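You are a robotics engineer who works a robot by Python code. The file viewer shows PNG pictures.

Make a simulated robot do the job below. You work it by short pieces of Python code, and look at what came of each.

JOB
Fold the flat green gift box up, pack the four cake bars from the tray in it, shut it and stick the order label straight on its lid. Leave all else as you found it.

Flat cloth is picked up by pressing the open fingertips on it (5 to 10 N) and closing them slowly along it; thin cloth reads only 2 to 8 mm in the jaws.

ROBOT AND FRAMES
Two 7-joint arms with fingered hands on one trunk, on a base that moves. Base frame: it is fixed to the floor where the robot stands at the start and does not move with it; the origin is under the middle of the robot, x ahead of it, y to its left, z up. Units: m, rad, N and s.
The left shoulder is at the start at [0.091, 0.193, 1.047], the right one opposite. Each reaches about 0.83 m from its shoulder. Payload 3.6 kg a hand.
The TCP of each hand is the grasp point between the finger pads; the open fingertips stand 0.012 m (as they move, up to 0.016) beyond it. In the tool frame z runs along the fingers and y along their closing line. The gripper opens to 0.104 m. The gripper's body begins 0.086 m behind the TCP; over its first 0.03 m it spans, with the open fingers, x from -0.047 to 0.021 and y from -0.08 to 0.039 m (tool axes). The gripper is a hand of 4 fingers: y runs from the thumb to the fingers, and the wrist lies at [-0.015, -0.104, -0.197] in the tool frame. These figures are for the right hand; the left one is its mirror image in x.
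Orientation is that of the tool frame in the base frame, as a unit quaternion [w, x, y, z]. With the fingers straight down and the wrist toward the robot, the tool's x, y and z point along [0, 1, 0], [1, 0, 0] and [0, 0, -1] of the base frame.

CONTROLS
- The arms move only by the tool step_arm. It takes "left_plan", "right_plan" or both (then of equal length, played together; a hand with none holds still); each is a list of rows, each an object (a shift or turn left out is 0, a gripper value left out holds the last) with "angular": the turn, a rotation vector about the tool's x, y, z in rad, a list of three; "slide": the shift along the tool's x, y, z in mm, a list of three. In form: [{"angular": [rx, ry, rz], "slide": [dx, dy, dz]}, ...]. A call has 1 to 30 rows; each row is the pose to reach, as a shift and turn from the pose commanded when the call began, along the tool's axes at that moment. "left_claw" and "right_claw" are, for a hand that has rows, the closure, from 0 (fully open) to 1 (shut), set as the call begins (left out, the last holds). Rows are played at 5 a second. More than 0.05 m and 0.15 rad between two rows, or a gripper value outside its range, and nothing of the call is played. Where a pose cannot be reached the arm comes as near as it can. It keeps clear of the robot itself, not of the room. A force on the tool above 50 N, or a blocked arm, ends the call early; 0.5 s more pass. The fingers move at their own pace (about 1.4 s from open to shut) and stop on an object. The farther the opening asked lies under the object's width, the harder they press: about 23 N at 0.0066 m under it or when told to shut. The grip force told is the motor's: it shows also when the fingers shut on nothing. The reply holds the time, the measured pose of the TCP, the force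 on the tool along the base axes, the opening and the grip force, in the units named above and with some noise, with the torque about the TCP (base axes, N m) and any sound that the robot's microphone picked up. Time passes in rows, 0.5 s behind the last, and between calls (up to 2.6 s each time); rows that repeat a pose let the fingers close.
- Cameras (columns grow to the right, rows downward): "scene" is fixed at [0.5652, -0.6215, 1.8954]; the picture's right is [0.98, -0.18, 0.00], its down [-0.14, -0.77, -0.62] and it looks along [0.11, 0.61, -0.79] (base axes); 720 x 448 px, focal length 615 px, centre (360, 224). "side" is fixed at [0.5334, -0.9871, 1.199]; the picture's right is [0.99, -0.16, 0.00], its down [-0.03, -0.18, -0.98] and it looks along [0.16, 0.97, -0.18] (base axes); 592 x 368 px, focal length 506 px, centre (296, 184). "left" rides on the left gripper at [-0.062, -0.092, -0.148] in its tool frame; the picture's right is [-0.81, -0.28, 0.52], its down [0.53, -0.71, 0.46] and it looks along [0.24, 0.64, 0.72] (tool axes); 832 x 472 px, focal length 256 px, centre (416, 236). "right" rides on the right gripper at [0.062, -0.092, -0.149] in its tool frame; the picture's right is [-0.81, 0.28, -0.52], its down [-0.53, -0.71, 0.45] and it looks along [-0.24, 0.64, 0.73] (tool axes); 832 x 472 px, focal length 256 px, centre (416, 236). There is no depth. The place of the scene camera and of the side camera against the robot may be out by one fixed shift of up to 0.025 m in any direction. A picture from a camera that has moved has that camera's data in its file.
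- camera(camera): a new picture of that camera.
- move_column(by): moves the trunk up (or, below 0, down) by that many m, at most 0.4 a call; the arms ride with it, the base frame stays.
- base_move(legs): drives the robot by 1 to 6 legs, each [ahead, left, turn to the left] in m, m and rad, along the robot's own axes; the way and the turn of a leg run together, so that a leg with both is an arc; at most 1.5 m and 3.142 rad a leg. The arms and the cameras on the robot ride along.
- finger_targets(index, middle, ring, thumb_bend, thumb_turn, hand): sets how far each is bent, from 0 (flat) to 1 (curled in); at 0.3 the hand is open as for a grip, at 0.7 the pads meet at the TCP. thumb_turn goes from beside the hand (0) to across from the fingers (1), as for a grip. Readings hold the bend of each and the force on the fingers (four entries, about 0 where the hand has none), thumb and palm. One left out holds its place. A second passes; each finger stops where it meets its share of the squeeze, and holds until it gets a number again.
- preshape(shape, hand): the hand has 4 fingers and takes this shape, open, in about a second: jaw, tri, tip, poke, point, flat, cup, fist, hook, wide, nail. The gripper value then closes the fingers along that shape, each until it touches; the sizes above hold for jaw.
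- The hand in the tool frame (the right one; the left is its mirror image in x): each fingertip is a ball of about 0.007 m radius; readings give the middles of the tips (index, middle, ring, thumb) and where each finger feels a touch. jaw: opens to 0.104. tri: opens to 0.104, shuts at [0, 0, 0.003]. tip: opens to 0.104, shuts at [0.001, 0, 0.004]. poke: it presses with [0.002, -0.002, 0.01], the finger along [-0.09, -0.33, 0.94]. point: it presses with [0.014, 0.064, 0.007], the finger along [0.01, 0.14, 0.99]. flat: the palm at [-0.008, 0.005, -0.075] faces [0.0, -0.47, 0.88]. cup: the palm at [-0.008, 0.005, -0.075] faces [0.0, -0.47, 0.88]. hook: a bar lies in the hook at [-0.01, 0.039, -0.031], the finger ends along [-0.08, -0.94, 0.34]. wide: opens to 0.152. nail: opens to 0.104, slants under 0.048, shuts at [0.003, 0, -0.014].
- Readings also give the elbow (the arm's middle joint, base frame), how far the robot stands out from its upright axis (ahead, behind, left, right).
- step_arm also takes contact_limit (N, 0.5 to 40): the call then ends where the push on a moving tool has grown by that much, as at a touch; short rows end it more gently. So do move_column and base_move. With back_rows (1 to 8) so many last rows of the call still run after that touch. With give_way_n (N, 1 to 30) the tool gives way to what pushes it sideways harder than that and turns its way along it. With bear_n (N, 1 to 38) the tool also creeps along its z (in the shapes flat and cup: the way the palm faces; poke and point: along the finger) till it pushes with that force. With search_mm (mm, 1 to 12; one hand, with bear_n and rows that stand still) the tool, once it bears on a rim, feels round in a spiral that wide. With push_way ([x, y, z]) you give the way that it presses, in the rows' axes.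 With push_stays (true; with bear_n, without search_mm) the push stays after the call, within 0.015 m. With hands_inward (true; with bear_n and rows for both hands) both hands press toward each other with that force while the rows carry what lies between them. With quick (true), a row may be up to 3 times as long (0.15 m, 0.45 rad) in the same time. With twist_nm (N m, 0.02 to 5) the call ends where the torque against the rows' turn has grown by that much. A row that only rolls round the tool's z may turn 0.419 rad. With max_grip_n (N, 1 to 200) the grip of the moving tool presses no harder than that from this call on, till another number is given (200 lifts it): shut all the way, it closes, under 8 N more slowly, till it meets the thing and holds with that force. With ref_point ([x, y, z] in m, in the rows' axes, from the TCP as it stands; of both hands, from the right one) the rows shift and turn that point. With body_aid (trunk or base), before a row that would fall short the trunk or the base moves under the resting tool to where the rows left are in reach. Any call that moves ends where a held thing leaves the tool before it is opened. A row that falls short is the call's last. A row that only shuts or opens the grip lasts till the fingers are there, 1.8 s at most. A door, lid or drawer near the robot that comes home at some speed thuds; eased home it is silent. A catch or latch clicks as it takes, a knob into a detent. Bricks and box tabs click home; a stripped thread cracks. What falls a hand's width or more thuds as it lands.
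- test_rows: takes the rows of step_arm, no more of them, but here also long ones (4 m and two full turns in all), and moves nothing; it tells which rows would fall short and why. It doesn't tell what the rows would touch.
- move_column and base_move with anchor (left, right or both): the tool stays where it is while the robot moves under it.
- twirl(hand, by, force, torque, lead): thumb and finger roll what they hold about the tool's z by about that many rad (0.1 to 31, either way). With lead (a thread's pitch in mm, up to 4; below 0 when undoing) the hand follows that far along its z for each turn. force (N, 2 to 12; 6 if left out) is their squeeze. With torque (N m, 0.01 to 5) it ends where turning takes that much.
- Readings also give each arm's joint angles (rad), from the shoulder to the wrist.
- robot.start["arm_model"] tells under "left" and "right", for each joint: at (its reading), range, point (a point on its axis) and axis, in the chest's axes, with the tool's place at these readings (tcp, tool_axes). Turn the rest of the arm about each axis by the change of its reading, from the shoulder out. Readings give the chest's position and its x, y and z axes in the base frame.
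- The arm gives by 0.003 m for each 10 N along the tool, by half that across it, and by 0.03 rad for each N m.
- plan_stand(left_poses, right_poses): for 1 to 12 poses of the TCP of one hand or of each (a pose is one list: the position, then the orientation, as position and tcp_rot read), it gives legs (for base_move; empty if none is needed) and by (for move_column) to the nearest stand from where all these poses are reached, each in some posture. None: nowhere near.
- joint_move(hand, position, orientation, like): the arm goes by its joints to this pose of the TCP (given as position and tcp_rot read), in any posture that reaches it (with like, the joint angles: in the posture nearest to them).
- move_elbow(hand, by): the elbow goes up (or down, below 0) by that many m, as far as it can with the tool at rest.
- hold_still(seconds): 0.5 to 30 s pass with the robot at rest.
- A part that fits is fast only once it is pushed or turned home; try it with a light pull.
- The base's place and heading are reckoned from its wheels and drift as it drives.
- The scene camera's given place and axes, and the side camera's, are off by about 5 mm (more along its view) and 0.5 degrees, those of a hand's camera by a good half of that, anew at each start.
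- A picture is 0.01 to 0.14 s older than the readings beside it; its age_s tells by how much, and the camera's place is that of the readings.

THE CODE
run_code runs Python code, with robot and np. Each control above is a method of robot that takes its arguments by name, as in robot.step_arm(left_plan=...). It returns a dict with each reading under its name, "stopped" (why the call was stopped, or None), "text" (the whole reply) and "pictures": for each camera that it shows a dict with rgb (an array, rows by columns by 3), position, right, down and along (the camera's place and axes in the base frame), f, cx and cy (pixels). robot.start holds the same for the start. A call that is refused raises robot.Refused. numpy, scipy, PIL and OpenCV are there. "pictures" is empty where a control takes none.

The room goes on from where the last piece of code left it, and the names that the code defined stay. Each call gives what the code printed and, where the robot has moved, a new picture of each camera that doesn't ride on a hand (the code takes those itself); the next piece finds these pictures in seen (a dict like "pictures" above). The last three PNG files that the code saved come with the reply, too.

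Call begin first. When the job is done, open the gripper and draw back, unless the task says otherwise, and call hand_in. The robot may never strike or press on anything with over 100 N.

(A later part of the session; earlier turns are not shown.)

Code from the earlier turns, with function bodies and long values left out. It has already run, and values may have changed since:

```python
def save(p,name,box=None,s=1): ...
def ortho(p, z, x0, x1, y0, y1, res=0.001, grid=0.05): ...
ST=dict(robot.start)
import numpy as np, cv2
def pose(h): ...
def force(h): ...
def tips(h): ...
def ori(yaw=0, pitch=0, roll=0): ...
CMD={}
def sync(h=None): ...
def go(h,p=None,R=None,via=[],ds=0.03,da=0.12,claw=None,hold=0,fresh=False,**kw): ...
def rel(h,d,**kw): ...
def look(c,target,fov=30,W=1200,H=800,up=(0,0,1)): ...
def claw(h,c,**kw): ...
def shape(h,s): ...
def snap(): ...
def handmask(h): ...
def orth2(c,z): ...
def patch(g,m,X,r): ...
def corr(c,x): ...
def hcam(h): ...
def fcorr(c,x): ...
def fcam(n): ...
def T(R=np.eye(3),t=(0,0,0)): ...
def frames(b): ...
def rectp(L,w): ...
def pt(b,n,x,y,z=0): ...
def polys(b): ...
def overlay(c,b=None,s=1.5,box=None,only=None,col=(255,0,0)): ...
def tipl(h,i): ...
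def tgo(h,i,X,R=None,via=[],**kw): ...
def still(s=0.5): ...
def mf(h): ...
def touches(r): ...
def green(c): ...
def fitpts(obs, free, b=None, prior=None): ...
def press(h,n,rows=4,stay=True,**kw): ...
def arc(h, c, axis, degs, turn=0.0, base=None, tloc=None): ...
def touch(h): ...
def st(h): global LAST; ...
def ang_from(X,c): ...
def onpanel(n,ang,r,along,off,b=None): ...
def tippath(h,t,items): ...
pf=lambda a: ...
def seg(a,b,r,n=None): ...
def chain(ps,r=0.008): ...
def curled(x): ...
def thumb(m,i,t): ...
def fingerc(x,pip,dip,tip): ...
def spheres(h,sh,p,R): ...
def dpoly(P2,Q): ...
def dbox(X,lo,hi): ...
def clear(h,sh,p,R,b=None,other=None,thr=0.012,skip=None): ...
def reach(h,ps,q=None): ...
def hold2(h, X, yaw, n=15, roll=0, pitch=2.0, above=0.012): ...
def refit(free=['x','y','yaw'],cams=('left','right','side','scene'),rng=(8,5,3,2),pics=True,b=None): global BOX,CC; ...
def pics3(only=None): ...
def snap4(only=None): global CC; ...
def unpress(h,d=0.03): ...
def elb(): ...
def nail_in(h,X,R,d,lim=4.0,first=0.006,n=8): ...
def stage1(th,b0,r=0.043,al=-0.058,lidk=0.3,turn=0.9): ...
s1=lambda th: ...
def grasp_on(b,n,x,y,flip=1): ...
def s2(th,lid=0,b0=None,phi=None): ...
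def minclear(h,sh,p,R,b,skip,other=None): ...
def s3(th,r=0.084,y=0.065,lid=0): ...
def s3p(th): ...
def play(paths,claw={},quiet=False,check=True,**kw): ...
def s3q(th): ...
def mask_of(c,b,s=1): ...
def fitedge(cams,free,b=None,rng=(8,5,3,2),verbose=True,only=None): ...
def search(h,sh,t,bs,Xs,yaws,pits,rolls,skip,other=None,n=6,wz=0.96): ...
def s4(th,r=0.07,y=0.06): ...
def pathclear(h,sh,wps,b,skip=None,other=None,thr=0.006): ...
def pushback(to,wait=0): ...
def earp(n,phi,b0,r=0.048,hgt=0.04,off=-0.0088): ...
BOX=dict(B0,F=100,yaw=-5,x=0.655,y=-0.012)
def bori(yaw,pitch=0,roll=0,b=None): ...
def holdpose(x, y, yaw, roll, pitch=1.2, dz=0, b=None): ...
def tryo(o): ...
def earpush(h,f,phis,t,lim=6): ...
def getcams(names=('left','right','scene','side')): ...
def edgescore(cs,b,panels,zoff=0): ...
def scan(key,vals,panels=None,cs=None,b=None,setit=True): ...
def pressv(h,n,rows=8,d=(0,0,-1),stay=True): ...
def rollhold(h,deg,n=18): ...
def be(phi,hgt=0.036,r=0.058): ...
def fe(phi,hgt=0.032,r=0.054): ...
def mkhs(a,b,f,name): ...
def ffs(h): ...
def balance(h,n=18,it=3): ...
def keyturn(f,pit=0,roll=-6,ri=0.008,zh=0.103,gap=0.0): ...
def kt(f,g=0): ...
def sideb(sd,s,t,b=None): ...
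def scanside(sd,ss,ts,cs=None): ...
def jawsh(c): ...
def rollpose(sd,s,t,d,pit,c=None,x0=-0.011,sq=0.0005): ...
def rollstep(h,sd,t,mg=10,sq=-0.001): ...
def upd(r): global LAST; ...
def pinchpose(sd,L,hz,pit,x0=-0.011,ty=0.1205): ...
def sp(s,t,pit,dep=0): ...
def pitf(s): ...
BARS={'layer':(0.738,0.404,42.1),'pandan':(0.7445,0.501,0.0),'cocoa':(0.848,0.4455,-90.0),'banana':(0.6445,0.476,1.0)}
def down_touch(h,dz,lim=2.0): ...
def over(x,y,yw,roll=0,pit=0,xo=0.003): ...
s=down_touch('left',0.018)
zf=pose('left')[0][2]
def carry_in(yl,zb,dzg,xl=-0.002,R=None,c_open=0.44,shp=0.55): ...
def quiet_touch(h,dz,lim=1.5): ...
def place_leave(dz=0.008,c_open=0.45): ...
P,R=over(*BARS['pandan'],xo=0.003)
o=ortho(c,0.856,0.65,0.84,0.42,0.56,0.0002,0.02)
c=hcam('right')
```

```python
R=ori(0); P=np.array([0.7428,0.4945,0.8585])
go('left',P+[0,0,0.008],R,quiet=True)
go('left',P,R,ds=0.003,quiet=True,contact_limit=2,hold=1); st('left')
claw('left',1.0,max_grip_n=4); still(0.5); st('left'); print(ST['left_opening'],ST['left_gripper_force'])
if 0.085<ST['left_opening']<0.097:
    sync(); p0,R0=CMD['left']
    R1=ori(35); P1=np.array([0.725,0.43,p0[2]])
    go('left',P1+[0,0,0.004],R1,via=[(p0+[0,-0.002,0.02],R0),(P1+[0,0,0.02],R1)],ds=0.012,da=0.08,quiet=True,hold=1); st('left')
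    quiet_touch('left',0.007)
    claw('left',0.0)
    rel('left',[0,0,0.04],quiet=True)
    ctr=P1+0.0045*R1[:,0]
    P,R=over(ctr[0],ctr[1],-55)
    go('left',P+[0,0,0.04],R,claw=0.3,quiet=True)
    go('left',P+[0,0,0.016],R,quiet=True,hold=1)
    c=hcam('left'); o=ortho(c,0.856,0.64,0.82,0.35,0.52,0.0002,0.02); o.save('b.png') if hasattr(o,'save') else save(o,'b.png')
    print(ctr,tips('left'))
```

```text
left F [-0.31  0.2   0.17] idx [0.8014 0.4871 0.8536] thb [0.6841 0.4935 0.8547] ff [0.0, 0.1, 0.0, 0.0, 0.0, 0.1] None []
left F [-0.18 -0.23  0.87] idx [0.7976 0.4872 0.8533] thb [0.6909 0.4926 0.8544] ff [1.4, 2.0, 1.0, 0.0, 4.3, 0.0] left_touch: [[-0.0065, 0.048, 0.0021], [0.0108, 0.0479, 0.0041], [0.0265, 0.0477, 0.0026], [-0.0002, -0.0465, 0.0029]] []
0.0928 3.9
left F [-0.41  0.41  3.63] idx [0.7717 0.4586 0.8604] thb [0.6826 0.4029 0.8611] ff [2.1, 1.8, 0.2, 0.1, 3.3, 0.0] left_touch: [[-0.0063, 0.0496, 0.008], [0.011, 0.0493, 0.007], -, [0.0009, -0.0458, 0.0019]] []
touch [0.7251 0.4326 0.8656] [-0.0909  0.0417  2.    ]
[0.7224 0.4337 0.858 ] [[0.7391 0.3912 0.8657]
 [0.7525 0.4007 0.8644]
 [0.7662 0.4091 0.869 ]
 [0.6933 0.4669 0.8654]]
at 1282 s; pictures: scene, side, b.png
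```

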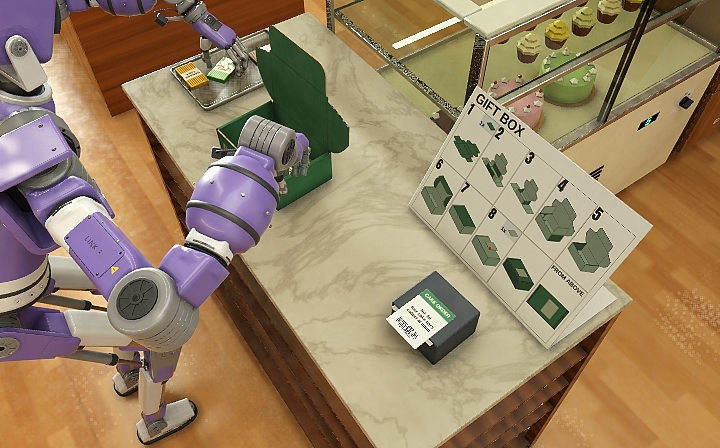

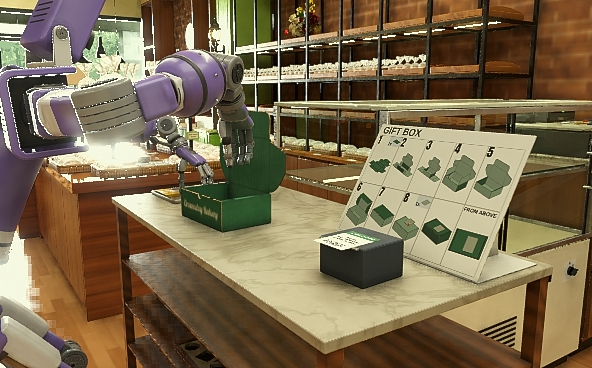

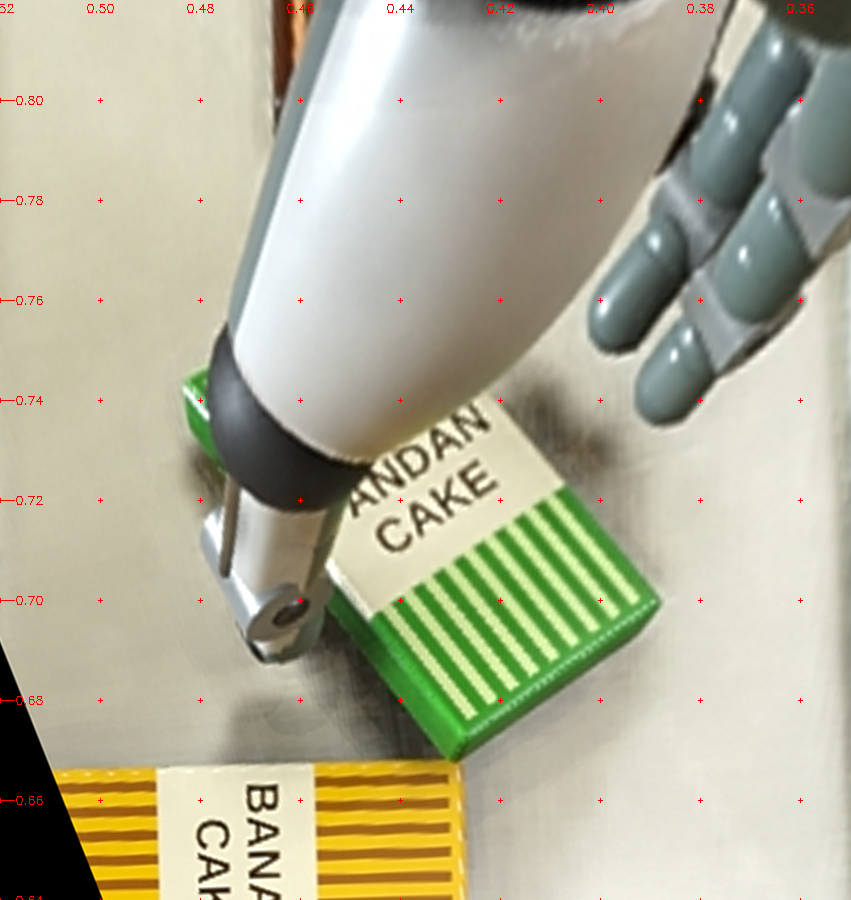

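```python
save(look(c,np.array([0.69,0.43,0.85]),35),'a.png')
c2=fcam('scene'); save(look(c2,np.array([0.70,0.44,0.85]),8),'b.png')
c3=hcam('right'); save(look(c3,np.array([0.70,0.44,0.85]),18),'c.png')
```

```text
at 1282 s; pictures: a.png, b.png, c.png
```

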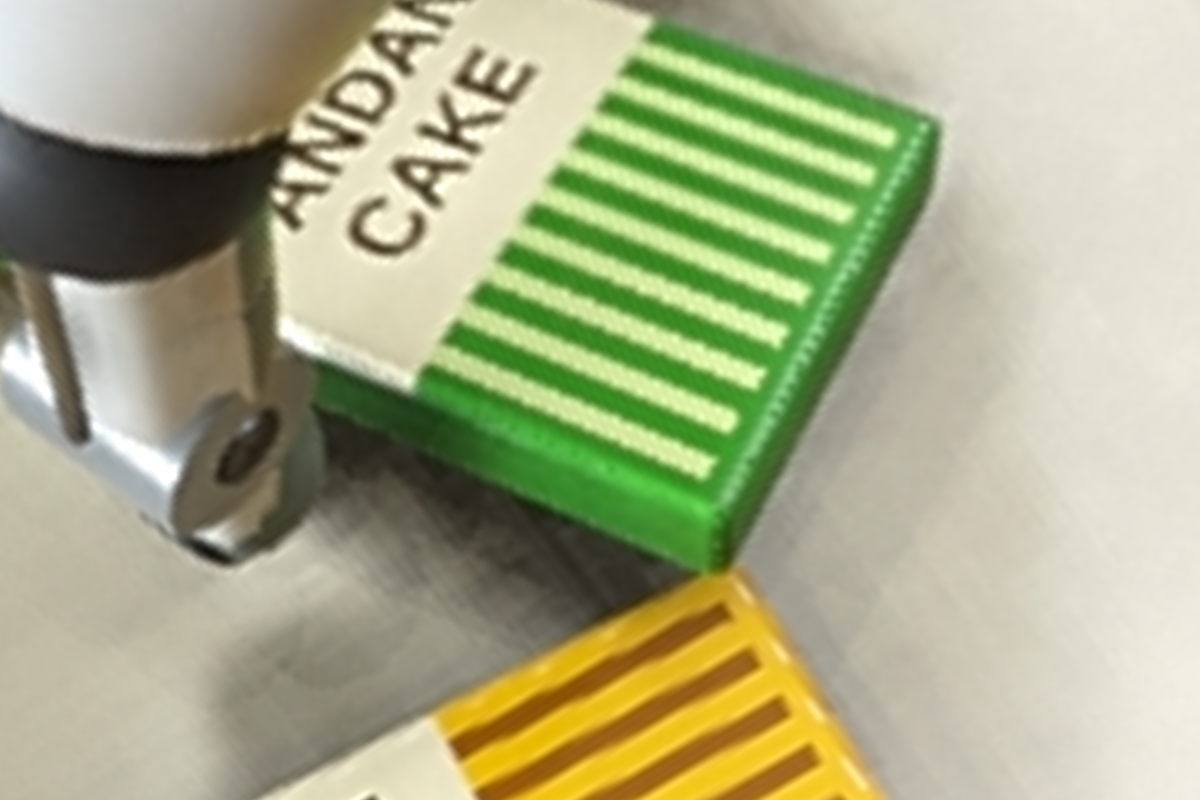

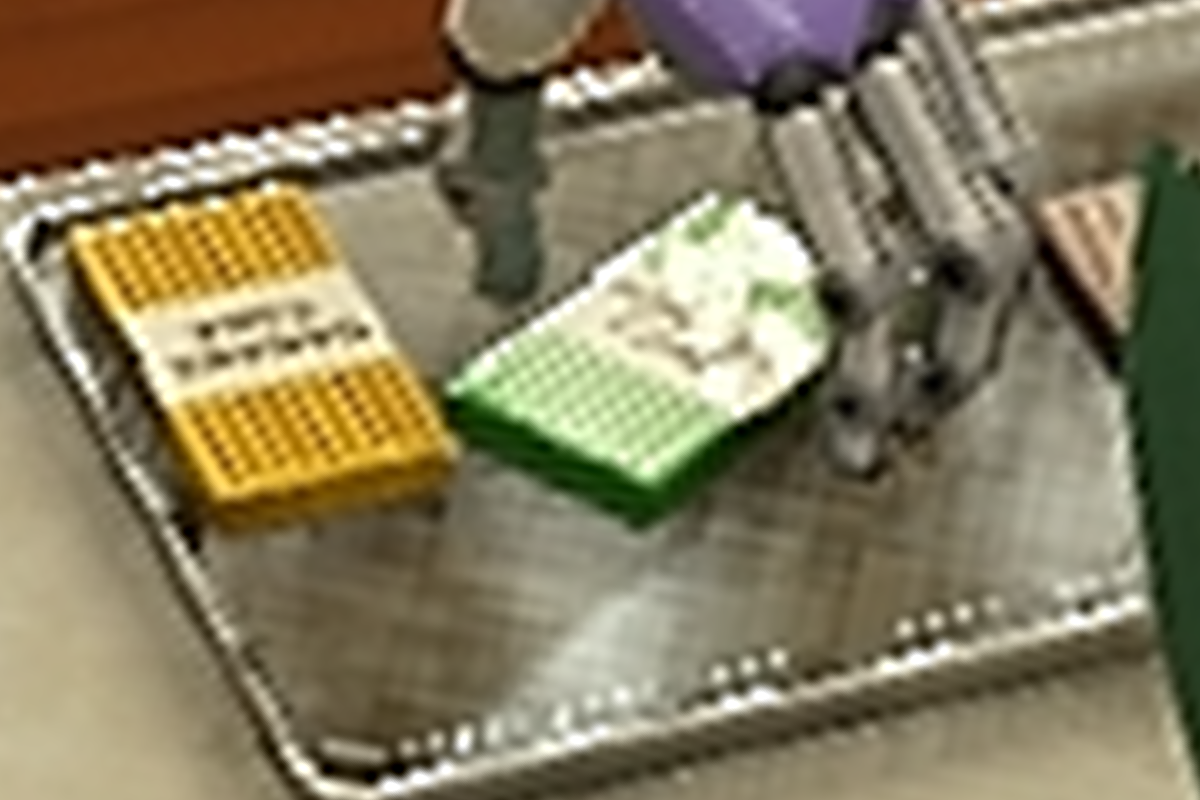

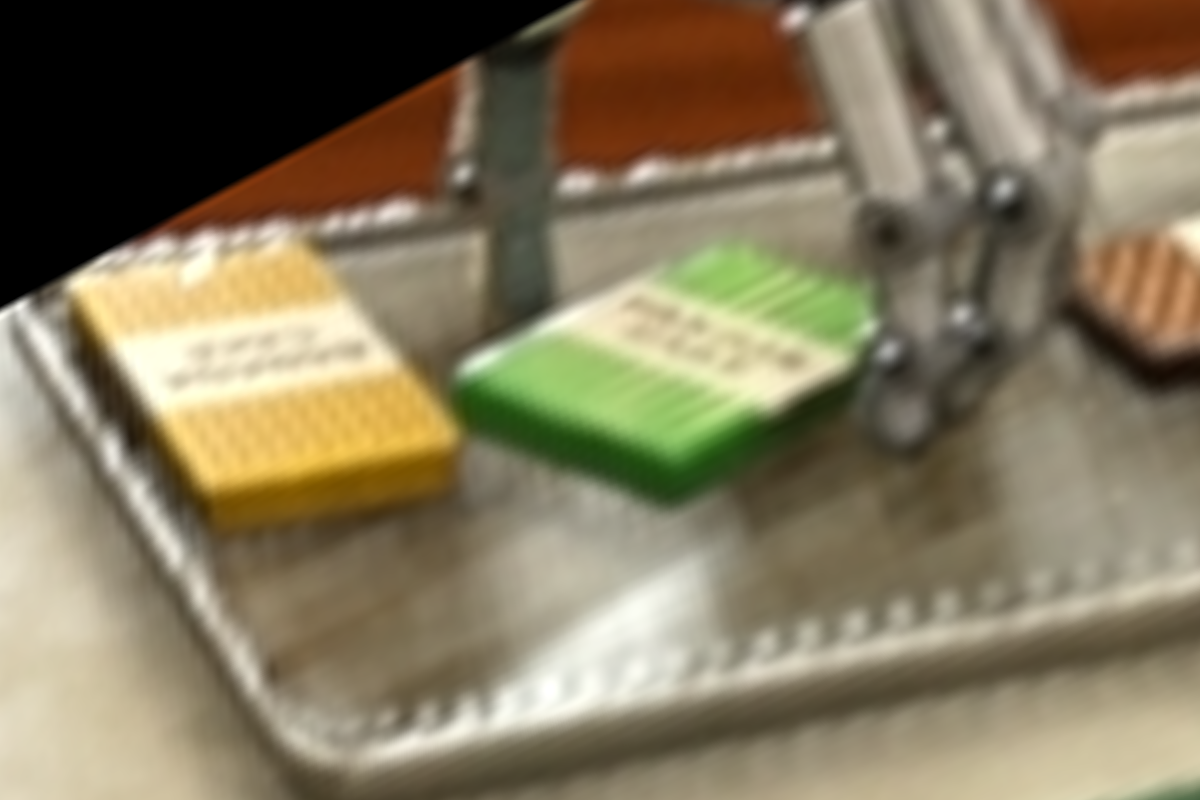

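```python
P,R=over(0.7235,0.4355,-53); P[2]=0.8578
go('left',P+[0,0,0.008],R,claw=0.38,quiet=True)
go('left',P,R,ds=0.003,quiet=True,contact_limit=2,hold=1)
claw('left',1.0,max_grip_n=3); st('left'); print(ST['left_opening'])
sync(); rel('left',[0.016,0.004,0],ds=0.004,quiet=True); st('left')
claw('left',0.42); sync()
p,R=CMD['left']; p=p.copy(); p[2]=0.8573
go('left',p,R,quiet=True,hold=1)
claw('left',1.0,max_grip_n=4); still(0.5); st('left'); print(ST['left_opening'])
zg=pose('left')[0][2]
rel('left',[0,0,0.03],ds=0.008,quiet=True); still(0.6); st('left')
c=hcam('left'); save(look(c,pose('left')[0],50),'a.png')
c3=hcam('right'); save(look(c3,np.array([0.72,0.44,0.86]),18),'c.png')
```

```text
left F [-0.08  0.26  0.86] idx [0.7336 0.4046 0.8521] thb [0.7016 0.4583 0.8537] ff [2.0, 0.6, 1.0, 0.0, 3.1, 0.1] left_touch: [[-0.0071, 0.0262, 0.0069], [0.0108, 0.0225, 0.0046], [0.0264, 0.0219, 0.0012], [-0.0002, -0.0273, 0.0032]] []
0.0453
left F [-0.67 -0.22  2.5 ] idx [0.7488 0.408  0.8523] thb [0.717  0.4617 0.854 ] ff [2.5, 0.7, 1.2, 0.0, 4.0, 0.0] left_touch: [[-0.0076, 0.0269, 0.0082], [0.0114, 0.0225, 0.004], [0.027, 0.0224, 0.0013], [0.0003, -0.0291, 0.0046]] []
STOPPED: stopped in row 2 (left hand): the held thing left the tool; the commanded pose is now the measured one
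  > left joints allow a turn about the tool's z of: [1.222, -3.665]
  > stopped in row 2 (left hand): the held thing left the tool; the commanded pose is now the measured one
left p [0.7375 0.436  0.8559] z [-0.   -0.01 -1.  ] y [ 0.6 -0.8  0. ] F [ 0.2 -0.7  0.2] open 0.0603 ff [0.1, 0.0, 0.0, 0.0, 0.1, 0.0]
left F [ 0.28 -0.67  0.06] idx [0.7495 0.4084 0.8526] thb [0.7178 0.4625 0.853 ] ff [2.2, 0.9, 1.1, 0.1, 4.0, 0.1] left_touch: [[-0.006, 0.0232, 0.0035], [0.0109, 0.0211, 0.0035], [0.0267, 0.0204, 0.0009], [0.0001, -0.0274, 0.0027]] []
0.0459
left F [ 0.36 -0.29 -0.54] idx [0.749  0.4087 0.8836] thb [0.7172 0.4619 0.8849] ff [2.3, 0.8, 1.1, 0.0, 4.1, 0.0] left_touch: [[-0.0057, 0.0226, 0.0037], [0.011, 0.0215, 0.0043], [0.027, 0.0216, 0.0017], [0.0003, -0.027, 0.0035]] []
at 1295 s; pictures: scene, side, a.png, c.png
```

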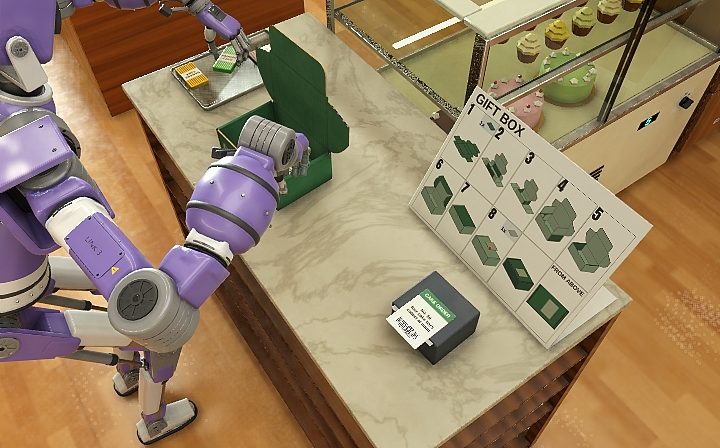

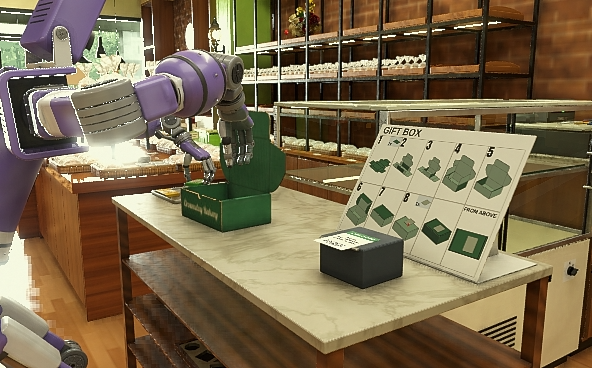

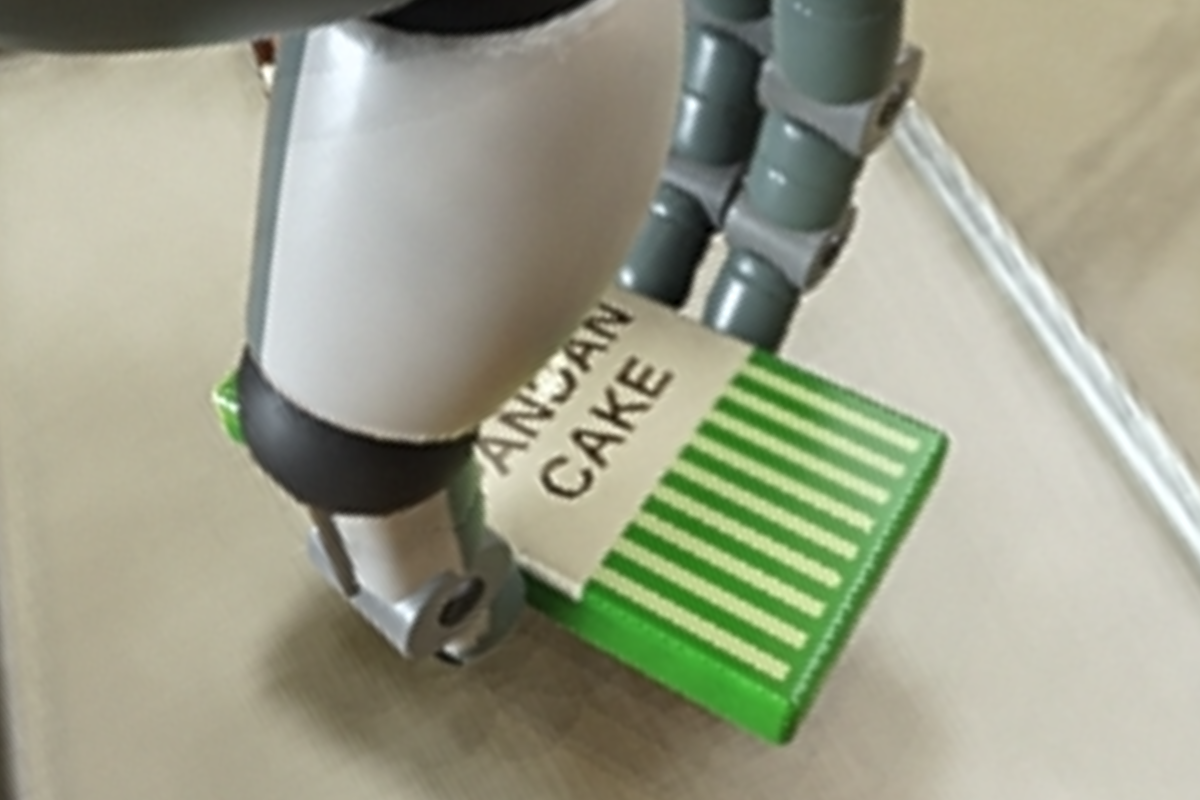

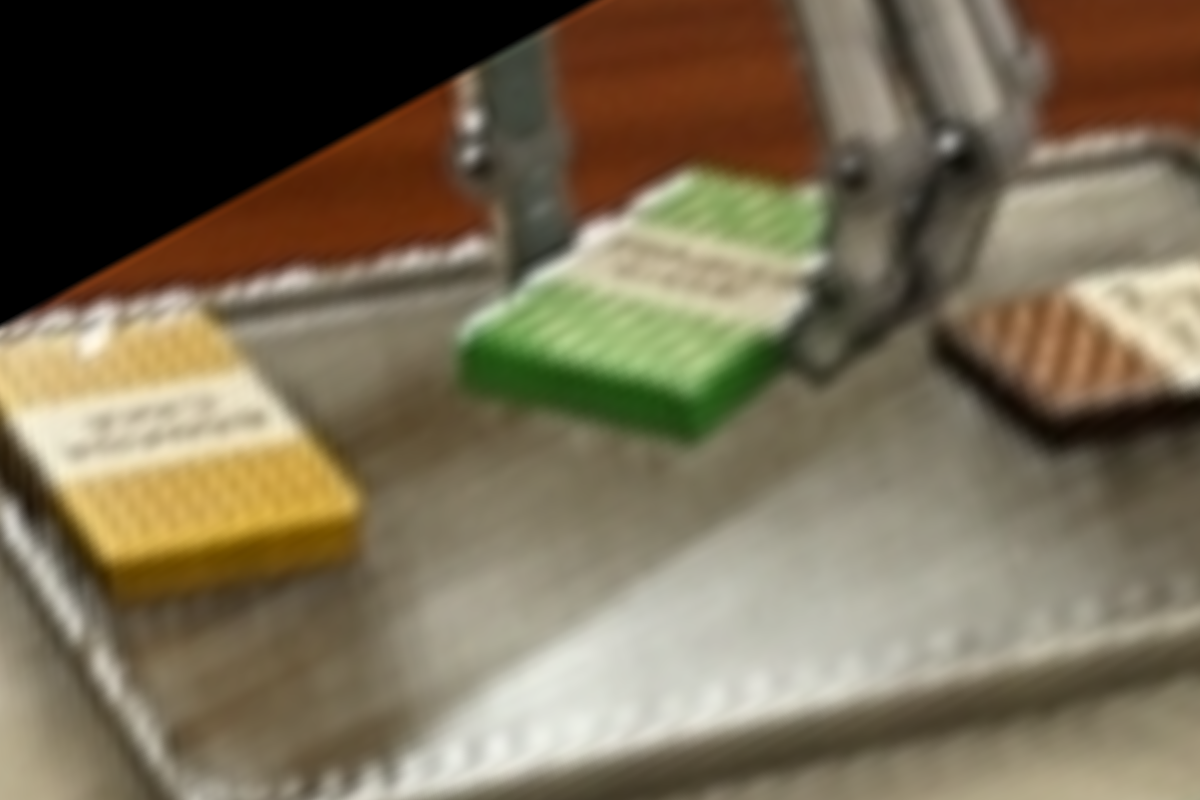

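```python
P=carry_in(0.039,0.843,zg-0.8445)
place_leave()
c=hcam('right'); save(look(c,pt(BOX,'bot',0,0),45),'c.png')
for roll in (20,24,28):
    for yw in (-90,):
        P,R=over(0.845,0.4455,yw,roll); print(roll,reach('left',[(P,R)]))
```

```text
{'bot': (7, [11, 29, 4])}
left F [-0.19 -0.1  -0.61] idx [0.6516 0.0882 0.8564] thb [0.6533 0.1501 0.858 ] ff [2.2, 0.9, 1.0, 0.0, 4.0, 0.0] left_touch: [[-0.0059, 0.0227, 0.0044], [0.0107, 0.0216, 0.0035], [0.0266, 0.0211, 0.001], [-0.0002, -0.0273, 0.0031]] []
0.0459
touch [0.6558 0.1156 0.8552] [0.1326 0.0492 1.2   ]
left F [-0.13  0.34 -0.07] idx [0.6525 0.0802 0.8512] thb [0.654  0.1528 0.8527] ff [0.0, 0.2, 0.0, 0.0, 0.1, 0.0] None []
20 (np.float64(0.0001), array([ 1.79,  0.58, -1.14,  0.56,  1.92, -1.27, -1.88]))
24 (np.float64(0.0001), array([ 1.74,  0.66, -1.12,  0.73,  1.92, -1.18, -1.85]))
28 (np.float64(0.0001), array([ 1.7 ,  0.72, -1.11,  0.85,  1.92, -1.1 , -1.85]))
at 1309 s; pictures: scene, side, c.png
```

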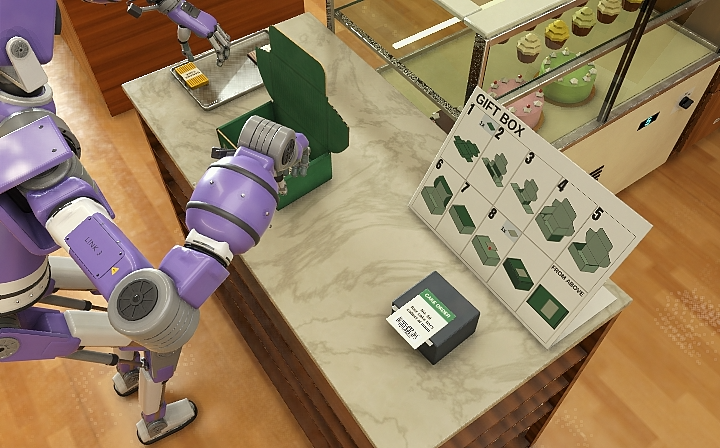

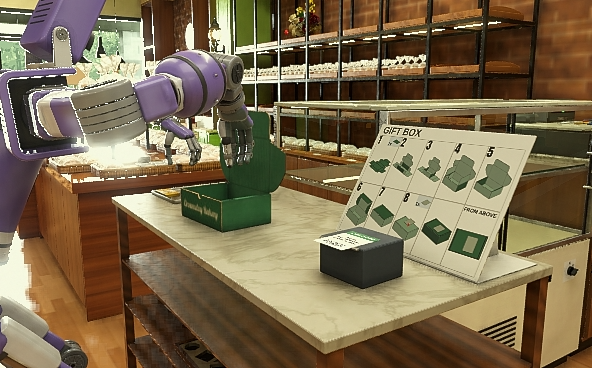

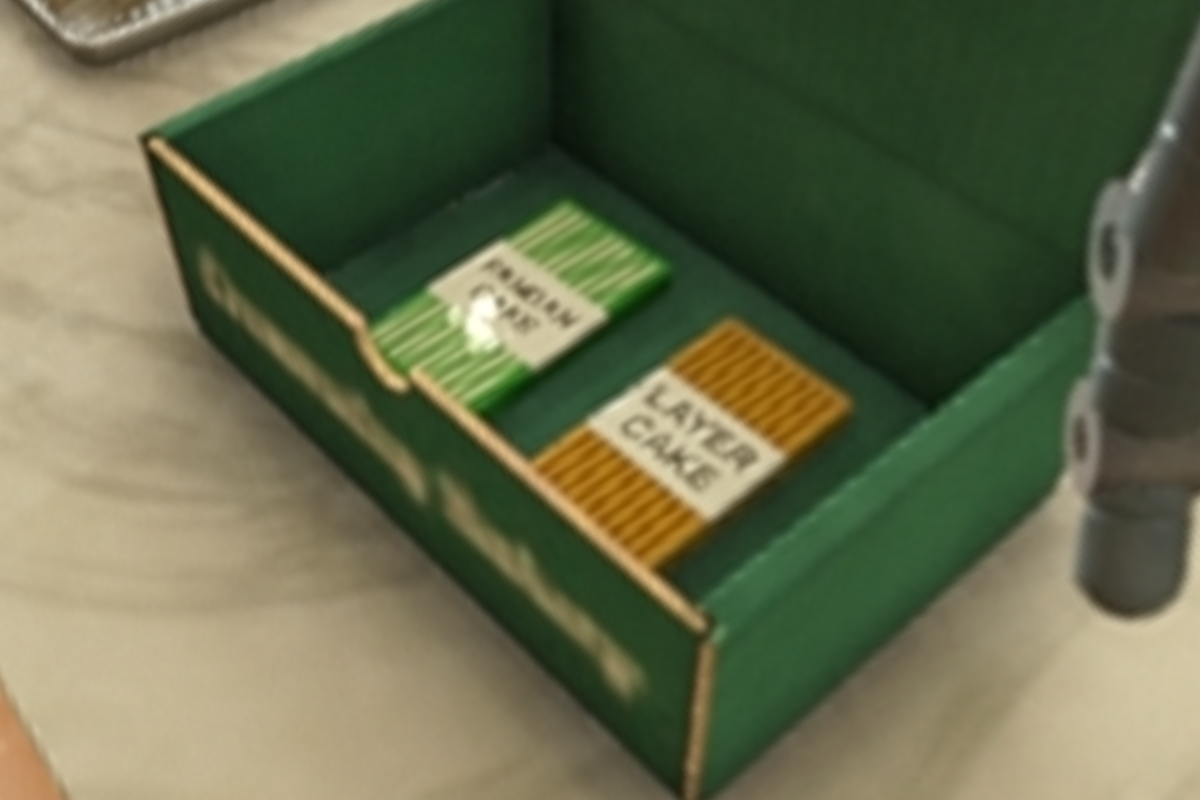

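```python
shape('left','tip')
R=ori(-90,0.8,18); P=np.array([0.820,0.4445,0.8572])
go('left',P+[-0.005,0,0.05],R,claw=0.3,quiet=True); elb()
go('left',P+[0,0,0.014],R,quiet=True,hold=1)
c=hcam('left'); o=ortho(c,0.856,0.76,0.92,0.36,0.53,0.0002,0.02); o.save('b.png') if hasattr(o,'save') else save(o,'b.png')
print(tips('left'))
go('left',P,R,ds=0.003,quiet=True,contact_limit=2,hold=1,claw=0.38); st('left')
claw('left',1.0,max_grip_n=3); st('left'); print(ST['left_opening'])
if 0.04<ST['left_opening']<0.052:
    sync(); rel('left',[-0.075,-0.008,0.001],ds=0.006,quiet=True); st('left'); print(ST['left_opening'])
    claw('left',0.3); sync(); rel('left',[-0.01,0,0.05],quiet=True)
shape('left','jaw')
P,R=over(0.772,0.4365,-90,4)
go('left',P+[0,0,0.03],R,claw=0.3,quiet=True)
go('left',P+[0,0,0.016],R,quiet=True,hold=1)
c=hcam('left'); o=ortho(c,0.856,0.70,0.86,0.36,0.53,0.0002,0.02); o.save('a.png') if hasattr(o,'save') else save(o,'a.png')
print(tips('left'))
```

```text
elbows [0.482 0.55  1.099] [ 0.265 -0.34   1.156]
[[0.8215 0.3999 0.866 ]
 [0.8139 0.4463 0.9176]
 [0.8269 0.4509 0.9292]
 [0.8202 0.4871 0.8656]]
STOPPED: stopped in row 6 (left hand): the force on the tool changed by as much as was asked; the commanded pose now lies on the row's line, as far along as the tool got
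  > left joints allow a turn about the tool's z of: [0.175, -0.873]
  > stopped in row 6 (left hand): the force on the tool changed by as much as was asked; the commanded pose now lies on the row's line, as far along as the tool got
left p [0.8203 0.4427 0.8569] z [ 0.3  -0.01 -0.95] y [ 0.   -1.    0.01] F [ 0.3  0.1 -0.2] open 0.065 ff [0.0, 0.0, 0.1, 0.2, 0.1, 0.2]
left F [-0.24 -0.19 -0.45] idx [0.8219 0.4036 0.8541] thb [0.8213 0.4825 0.8533] ff [0.0, 0.0, 0.0, 0.0, 0.6, 0.0] left_touch: [-, -, -, [-0.003, -0.0452, 0.0126]] []
left F [ 0.14 -0.22 -0.1 ] idx [0.8224 0.4159 0.8535] thb [0.8206 0.4774 0.8538] ff [2.8, 0.0, 0.0, 0.0, 3.2, 0.0] left_touch: [[-0.0002, 0.021, 0.0036], -, -, [0.0001, -0.0293, 0.0038]] []
0.0461
left F [-0.1  -0.2  -0.55] idx [0.746  0.4087 0.8535] thb [0.7476 0.4707 0.8539] ff [2.9, 0.0, 0.0, 0.1, 3.1, 0.0] left_touch: [[0.0004, 0.0207, 0.0039], -, -, [0.0009, -0.028, 0.0031]] []
0.0442
[[0.7613 0.3917 0.8687]
 [0.7787 0.3935 0.8708]
 [0.7944 0.3917 0.8744]
 [0.768  0.4817 0.8692]]
at 1327 s; pictures: scene, side, b.png, a.png
```

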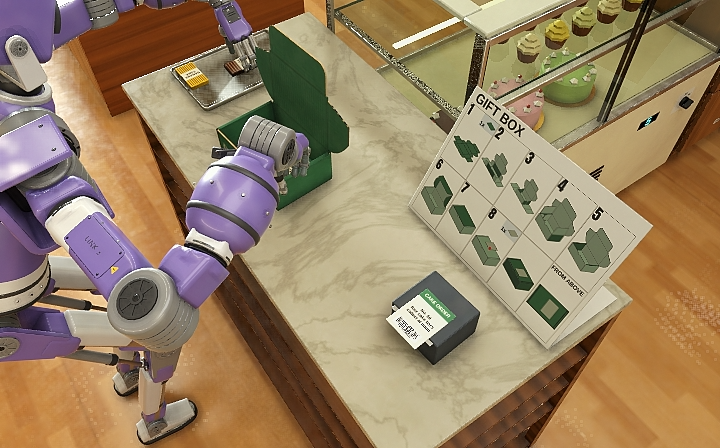

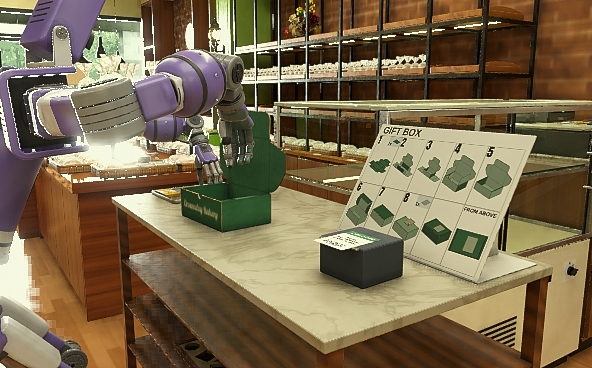

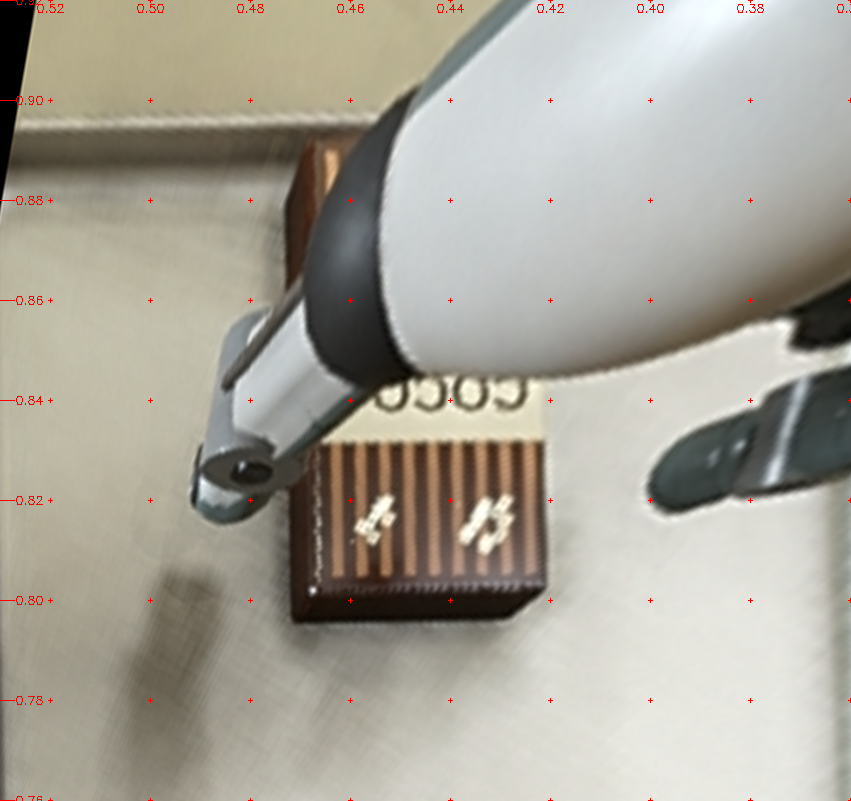

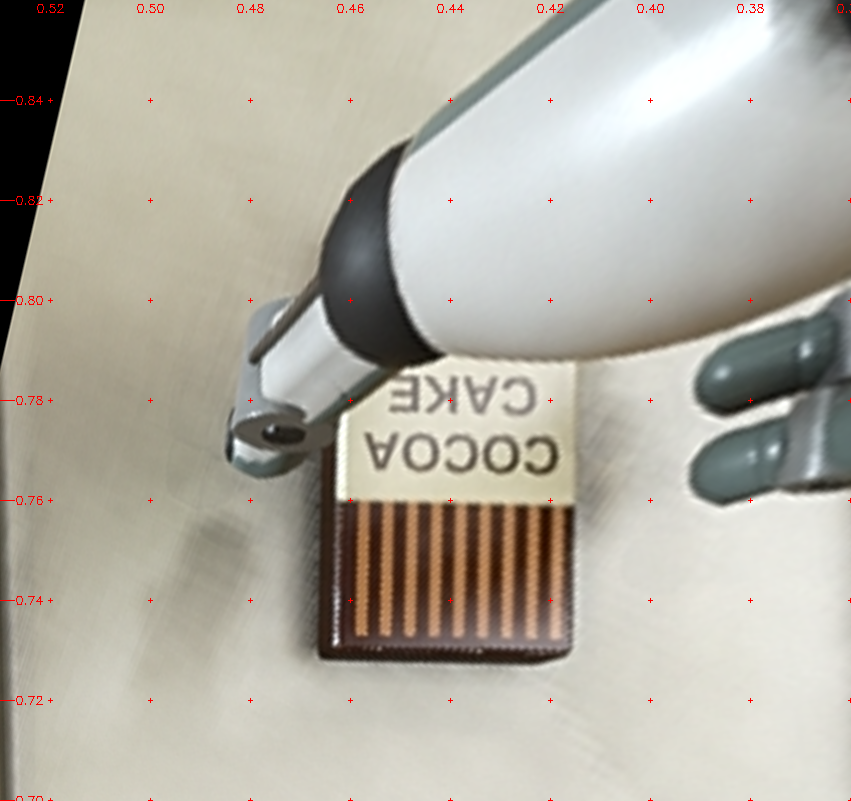

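```python
P,R=over(0.7752,0.439,-91,2); P[2]=0.8575
go('left',P+[0,0,0.008],R,claw=0.38,quiet=True)
go('left',P,R,ds=0.003,quiet=True,hold=1); st('left')
claw('left',1.0,max_grip_n=4); still(0.5); st('left'); print(ST['left_opening'])
zg=pose('left')[0][2]
rel('left',[-0.005,0,0.03],ds=0.008,quiet=True); still(0.6); st('left'); print(ST['left_opening'])
if 0.04<ST['left_opening']<0.052:
    P=carry_in(-0.037,0.843+0.0125,zg-0.8445,R=bori(-90,0,2))
    c=hcam('left'); save(look(c,P,70),'b.png')
    c=hcam('right'); save(look(c,pt(BOX,'bot',0,0),45),'c.png')
```

```text
left F [-0.08 -0.02 -0.1 ] idx [0.7664 0.4001 0.8547] thb [0.7746 0.4788 0.8554] ff [0.0, 0.0, 0.0, 0.1, 0.0, 0.1] None []
left F [ 0.21 -0.13  0.4 ] idx [0.7662 0.4114 0.8545] thb [0.7745 0.4723 0.8566] ff [2.1, 1.0, 0.8, 0.0, 4.0, 0.0] left_touch: [[-0.0056, 0.0231, 0.004], [0.0105, 0.0224, 0.0042], [0.0266, 0.0222, 0.0036], [-0.0001, -0.0273, 0.0027]] []
0.0447
left F [-0.45  0.16 -0.54] idx [0.7615 0.4098 0.8843] thb [0.7674 0.4722 0.8858] ff [2.2, 1.5, 0.4, 0.0, 4.1, 0.0] left_touch: [[-0.0063, 0.024, 0.004], [0.0122, 0.0231, 0.0045], [0.0279, 0.0227, 0.0035], [-0.0011, -0.0273, 0.0028]] []
0.0446
{}
left F [-0.79  0.32 -0.7 ] idx [0.6562 0.0117 0.8729] thb [0.6575 0.0758 0.874 ] ff [1.9, 1.7, 0.4, 0.0, 3.8, 0.0] left_touch: [[-0.0062, 0.0229, 0.0043], [0.0109, 0.0233, 0.004], [0.0274, 0.0237, 0.0048], [0.0001, -0.0272, 0.0028]] []
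0.0452
at 1341 s; pictures: scene, side, b.png, c.png
```

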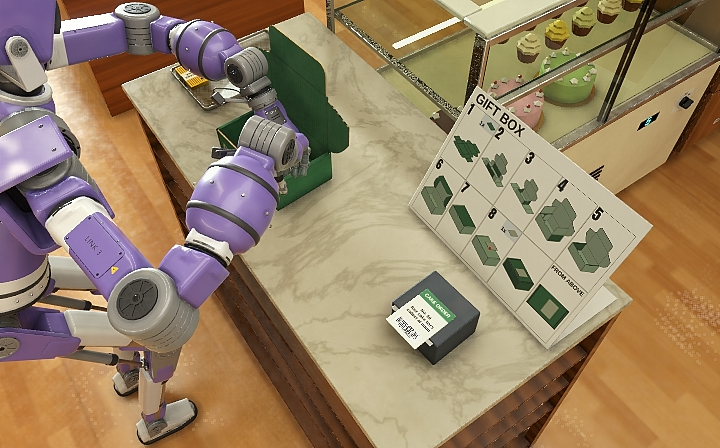

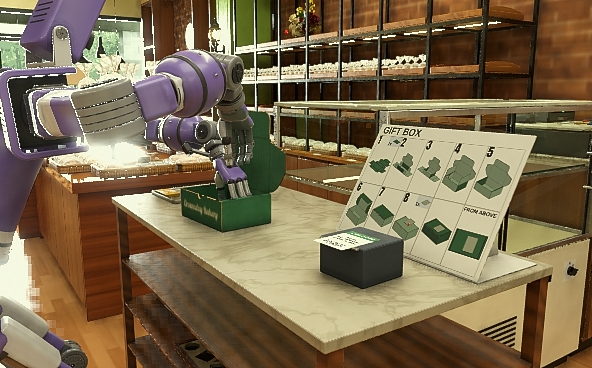

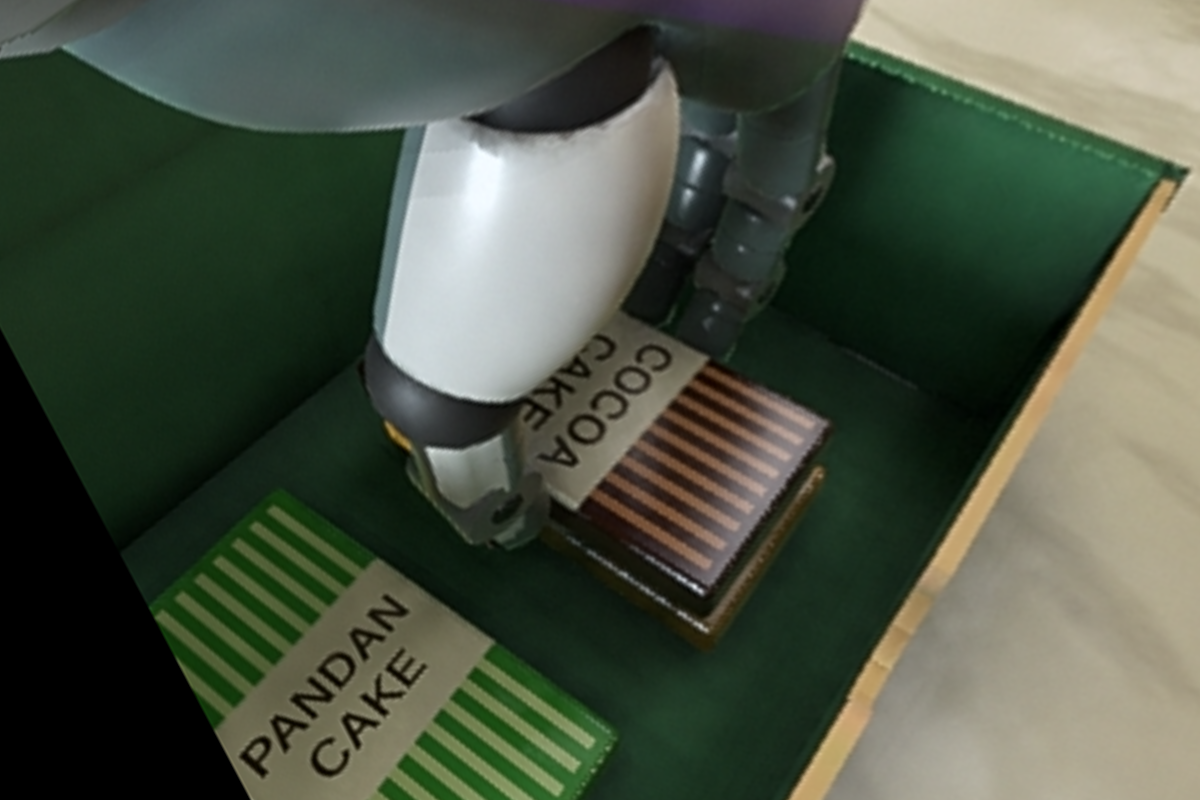

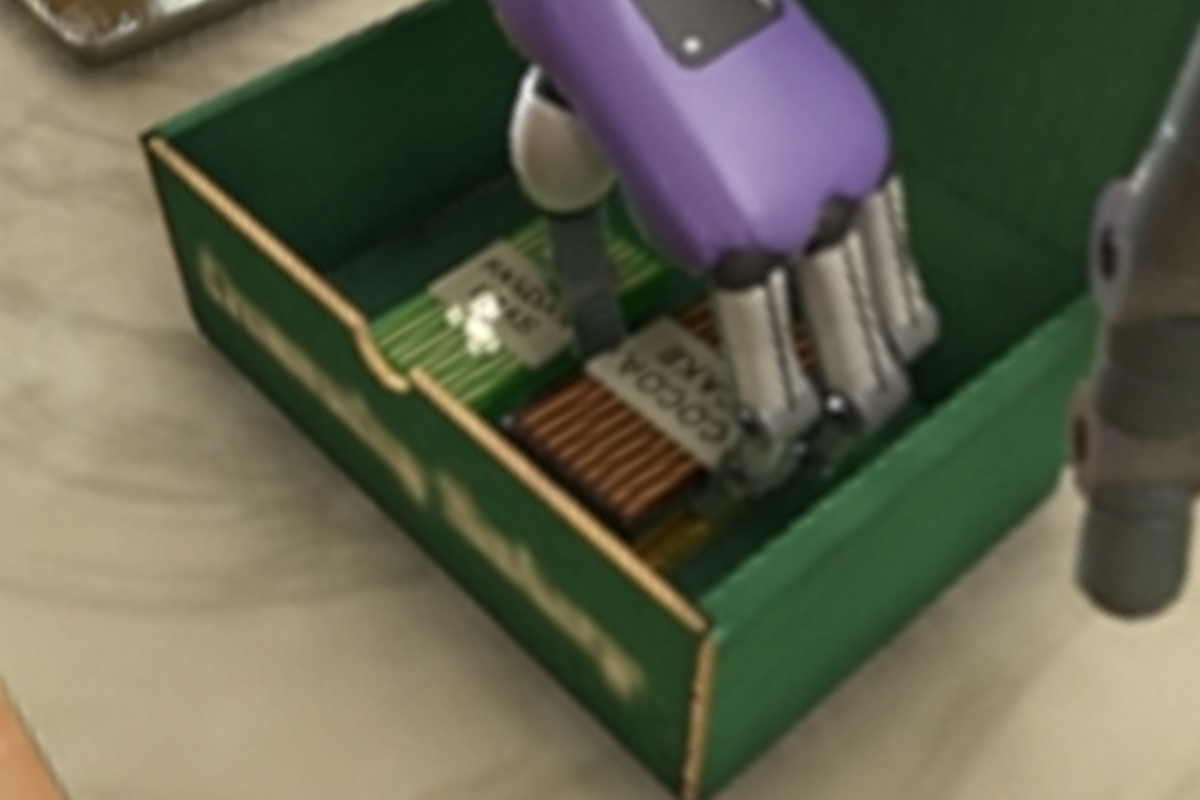

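```python
rel('left',[-0.002,-0.001,0],quiet=True)
place_leave(0.009)
c=hcam('right'); save(look(c,pt(BOX,'bot',0,0),45),'c.png')
R=ori(1,0)
go('left',np.array([0.665,0.476,0.90]),R,claw=0.1,quiet=True,hold=1); elb()
c=hcam('left'); o=ortho(c,0.856,0.57,0.72,0.38,0.56,0.0002,0.02); o.save('a.png') if hasattr(o,'save') else save(o,'a.png')
save(look(c,np.array([0.63,0.47,0.85]),55),'b.png'); print(c['position'])
```

```text
touch [0.6586 0.04   0.8688] [0.341  0.5037 1.3   ]
left F [ 0.14  0.05 -0.17] idx [0.6556 0.0032 0.865 ] thb [0.6559 0.0776 0.8656] ff [0.0, 0.1, 0.0, 0.1, 0.0, 0.0] None []
elbows [0.325 0.658 1.124] [ 0.264 -0.337  1.157]
[0.582  0.4136 1.0444]
at 1351 s; pictures: scene, side, c.png, a.png, b.png
```

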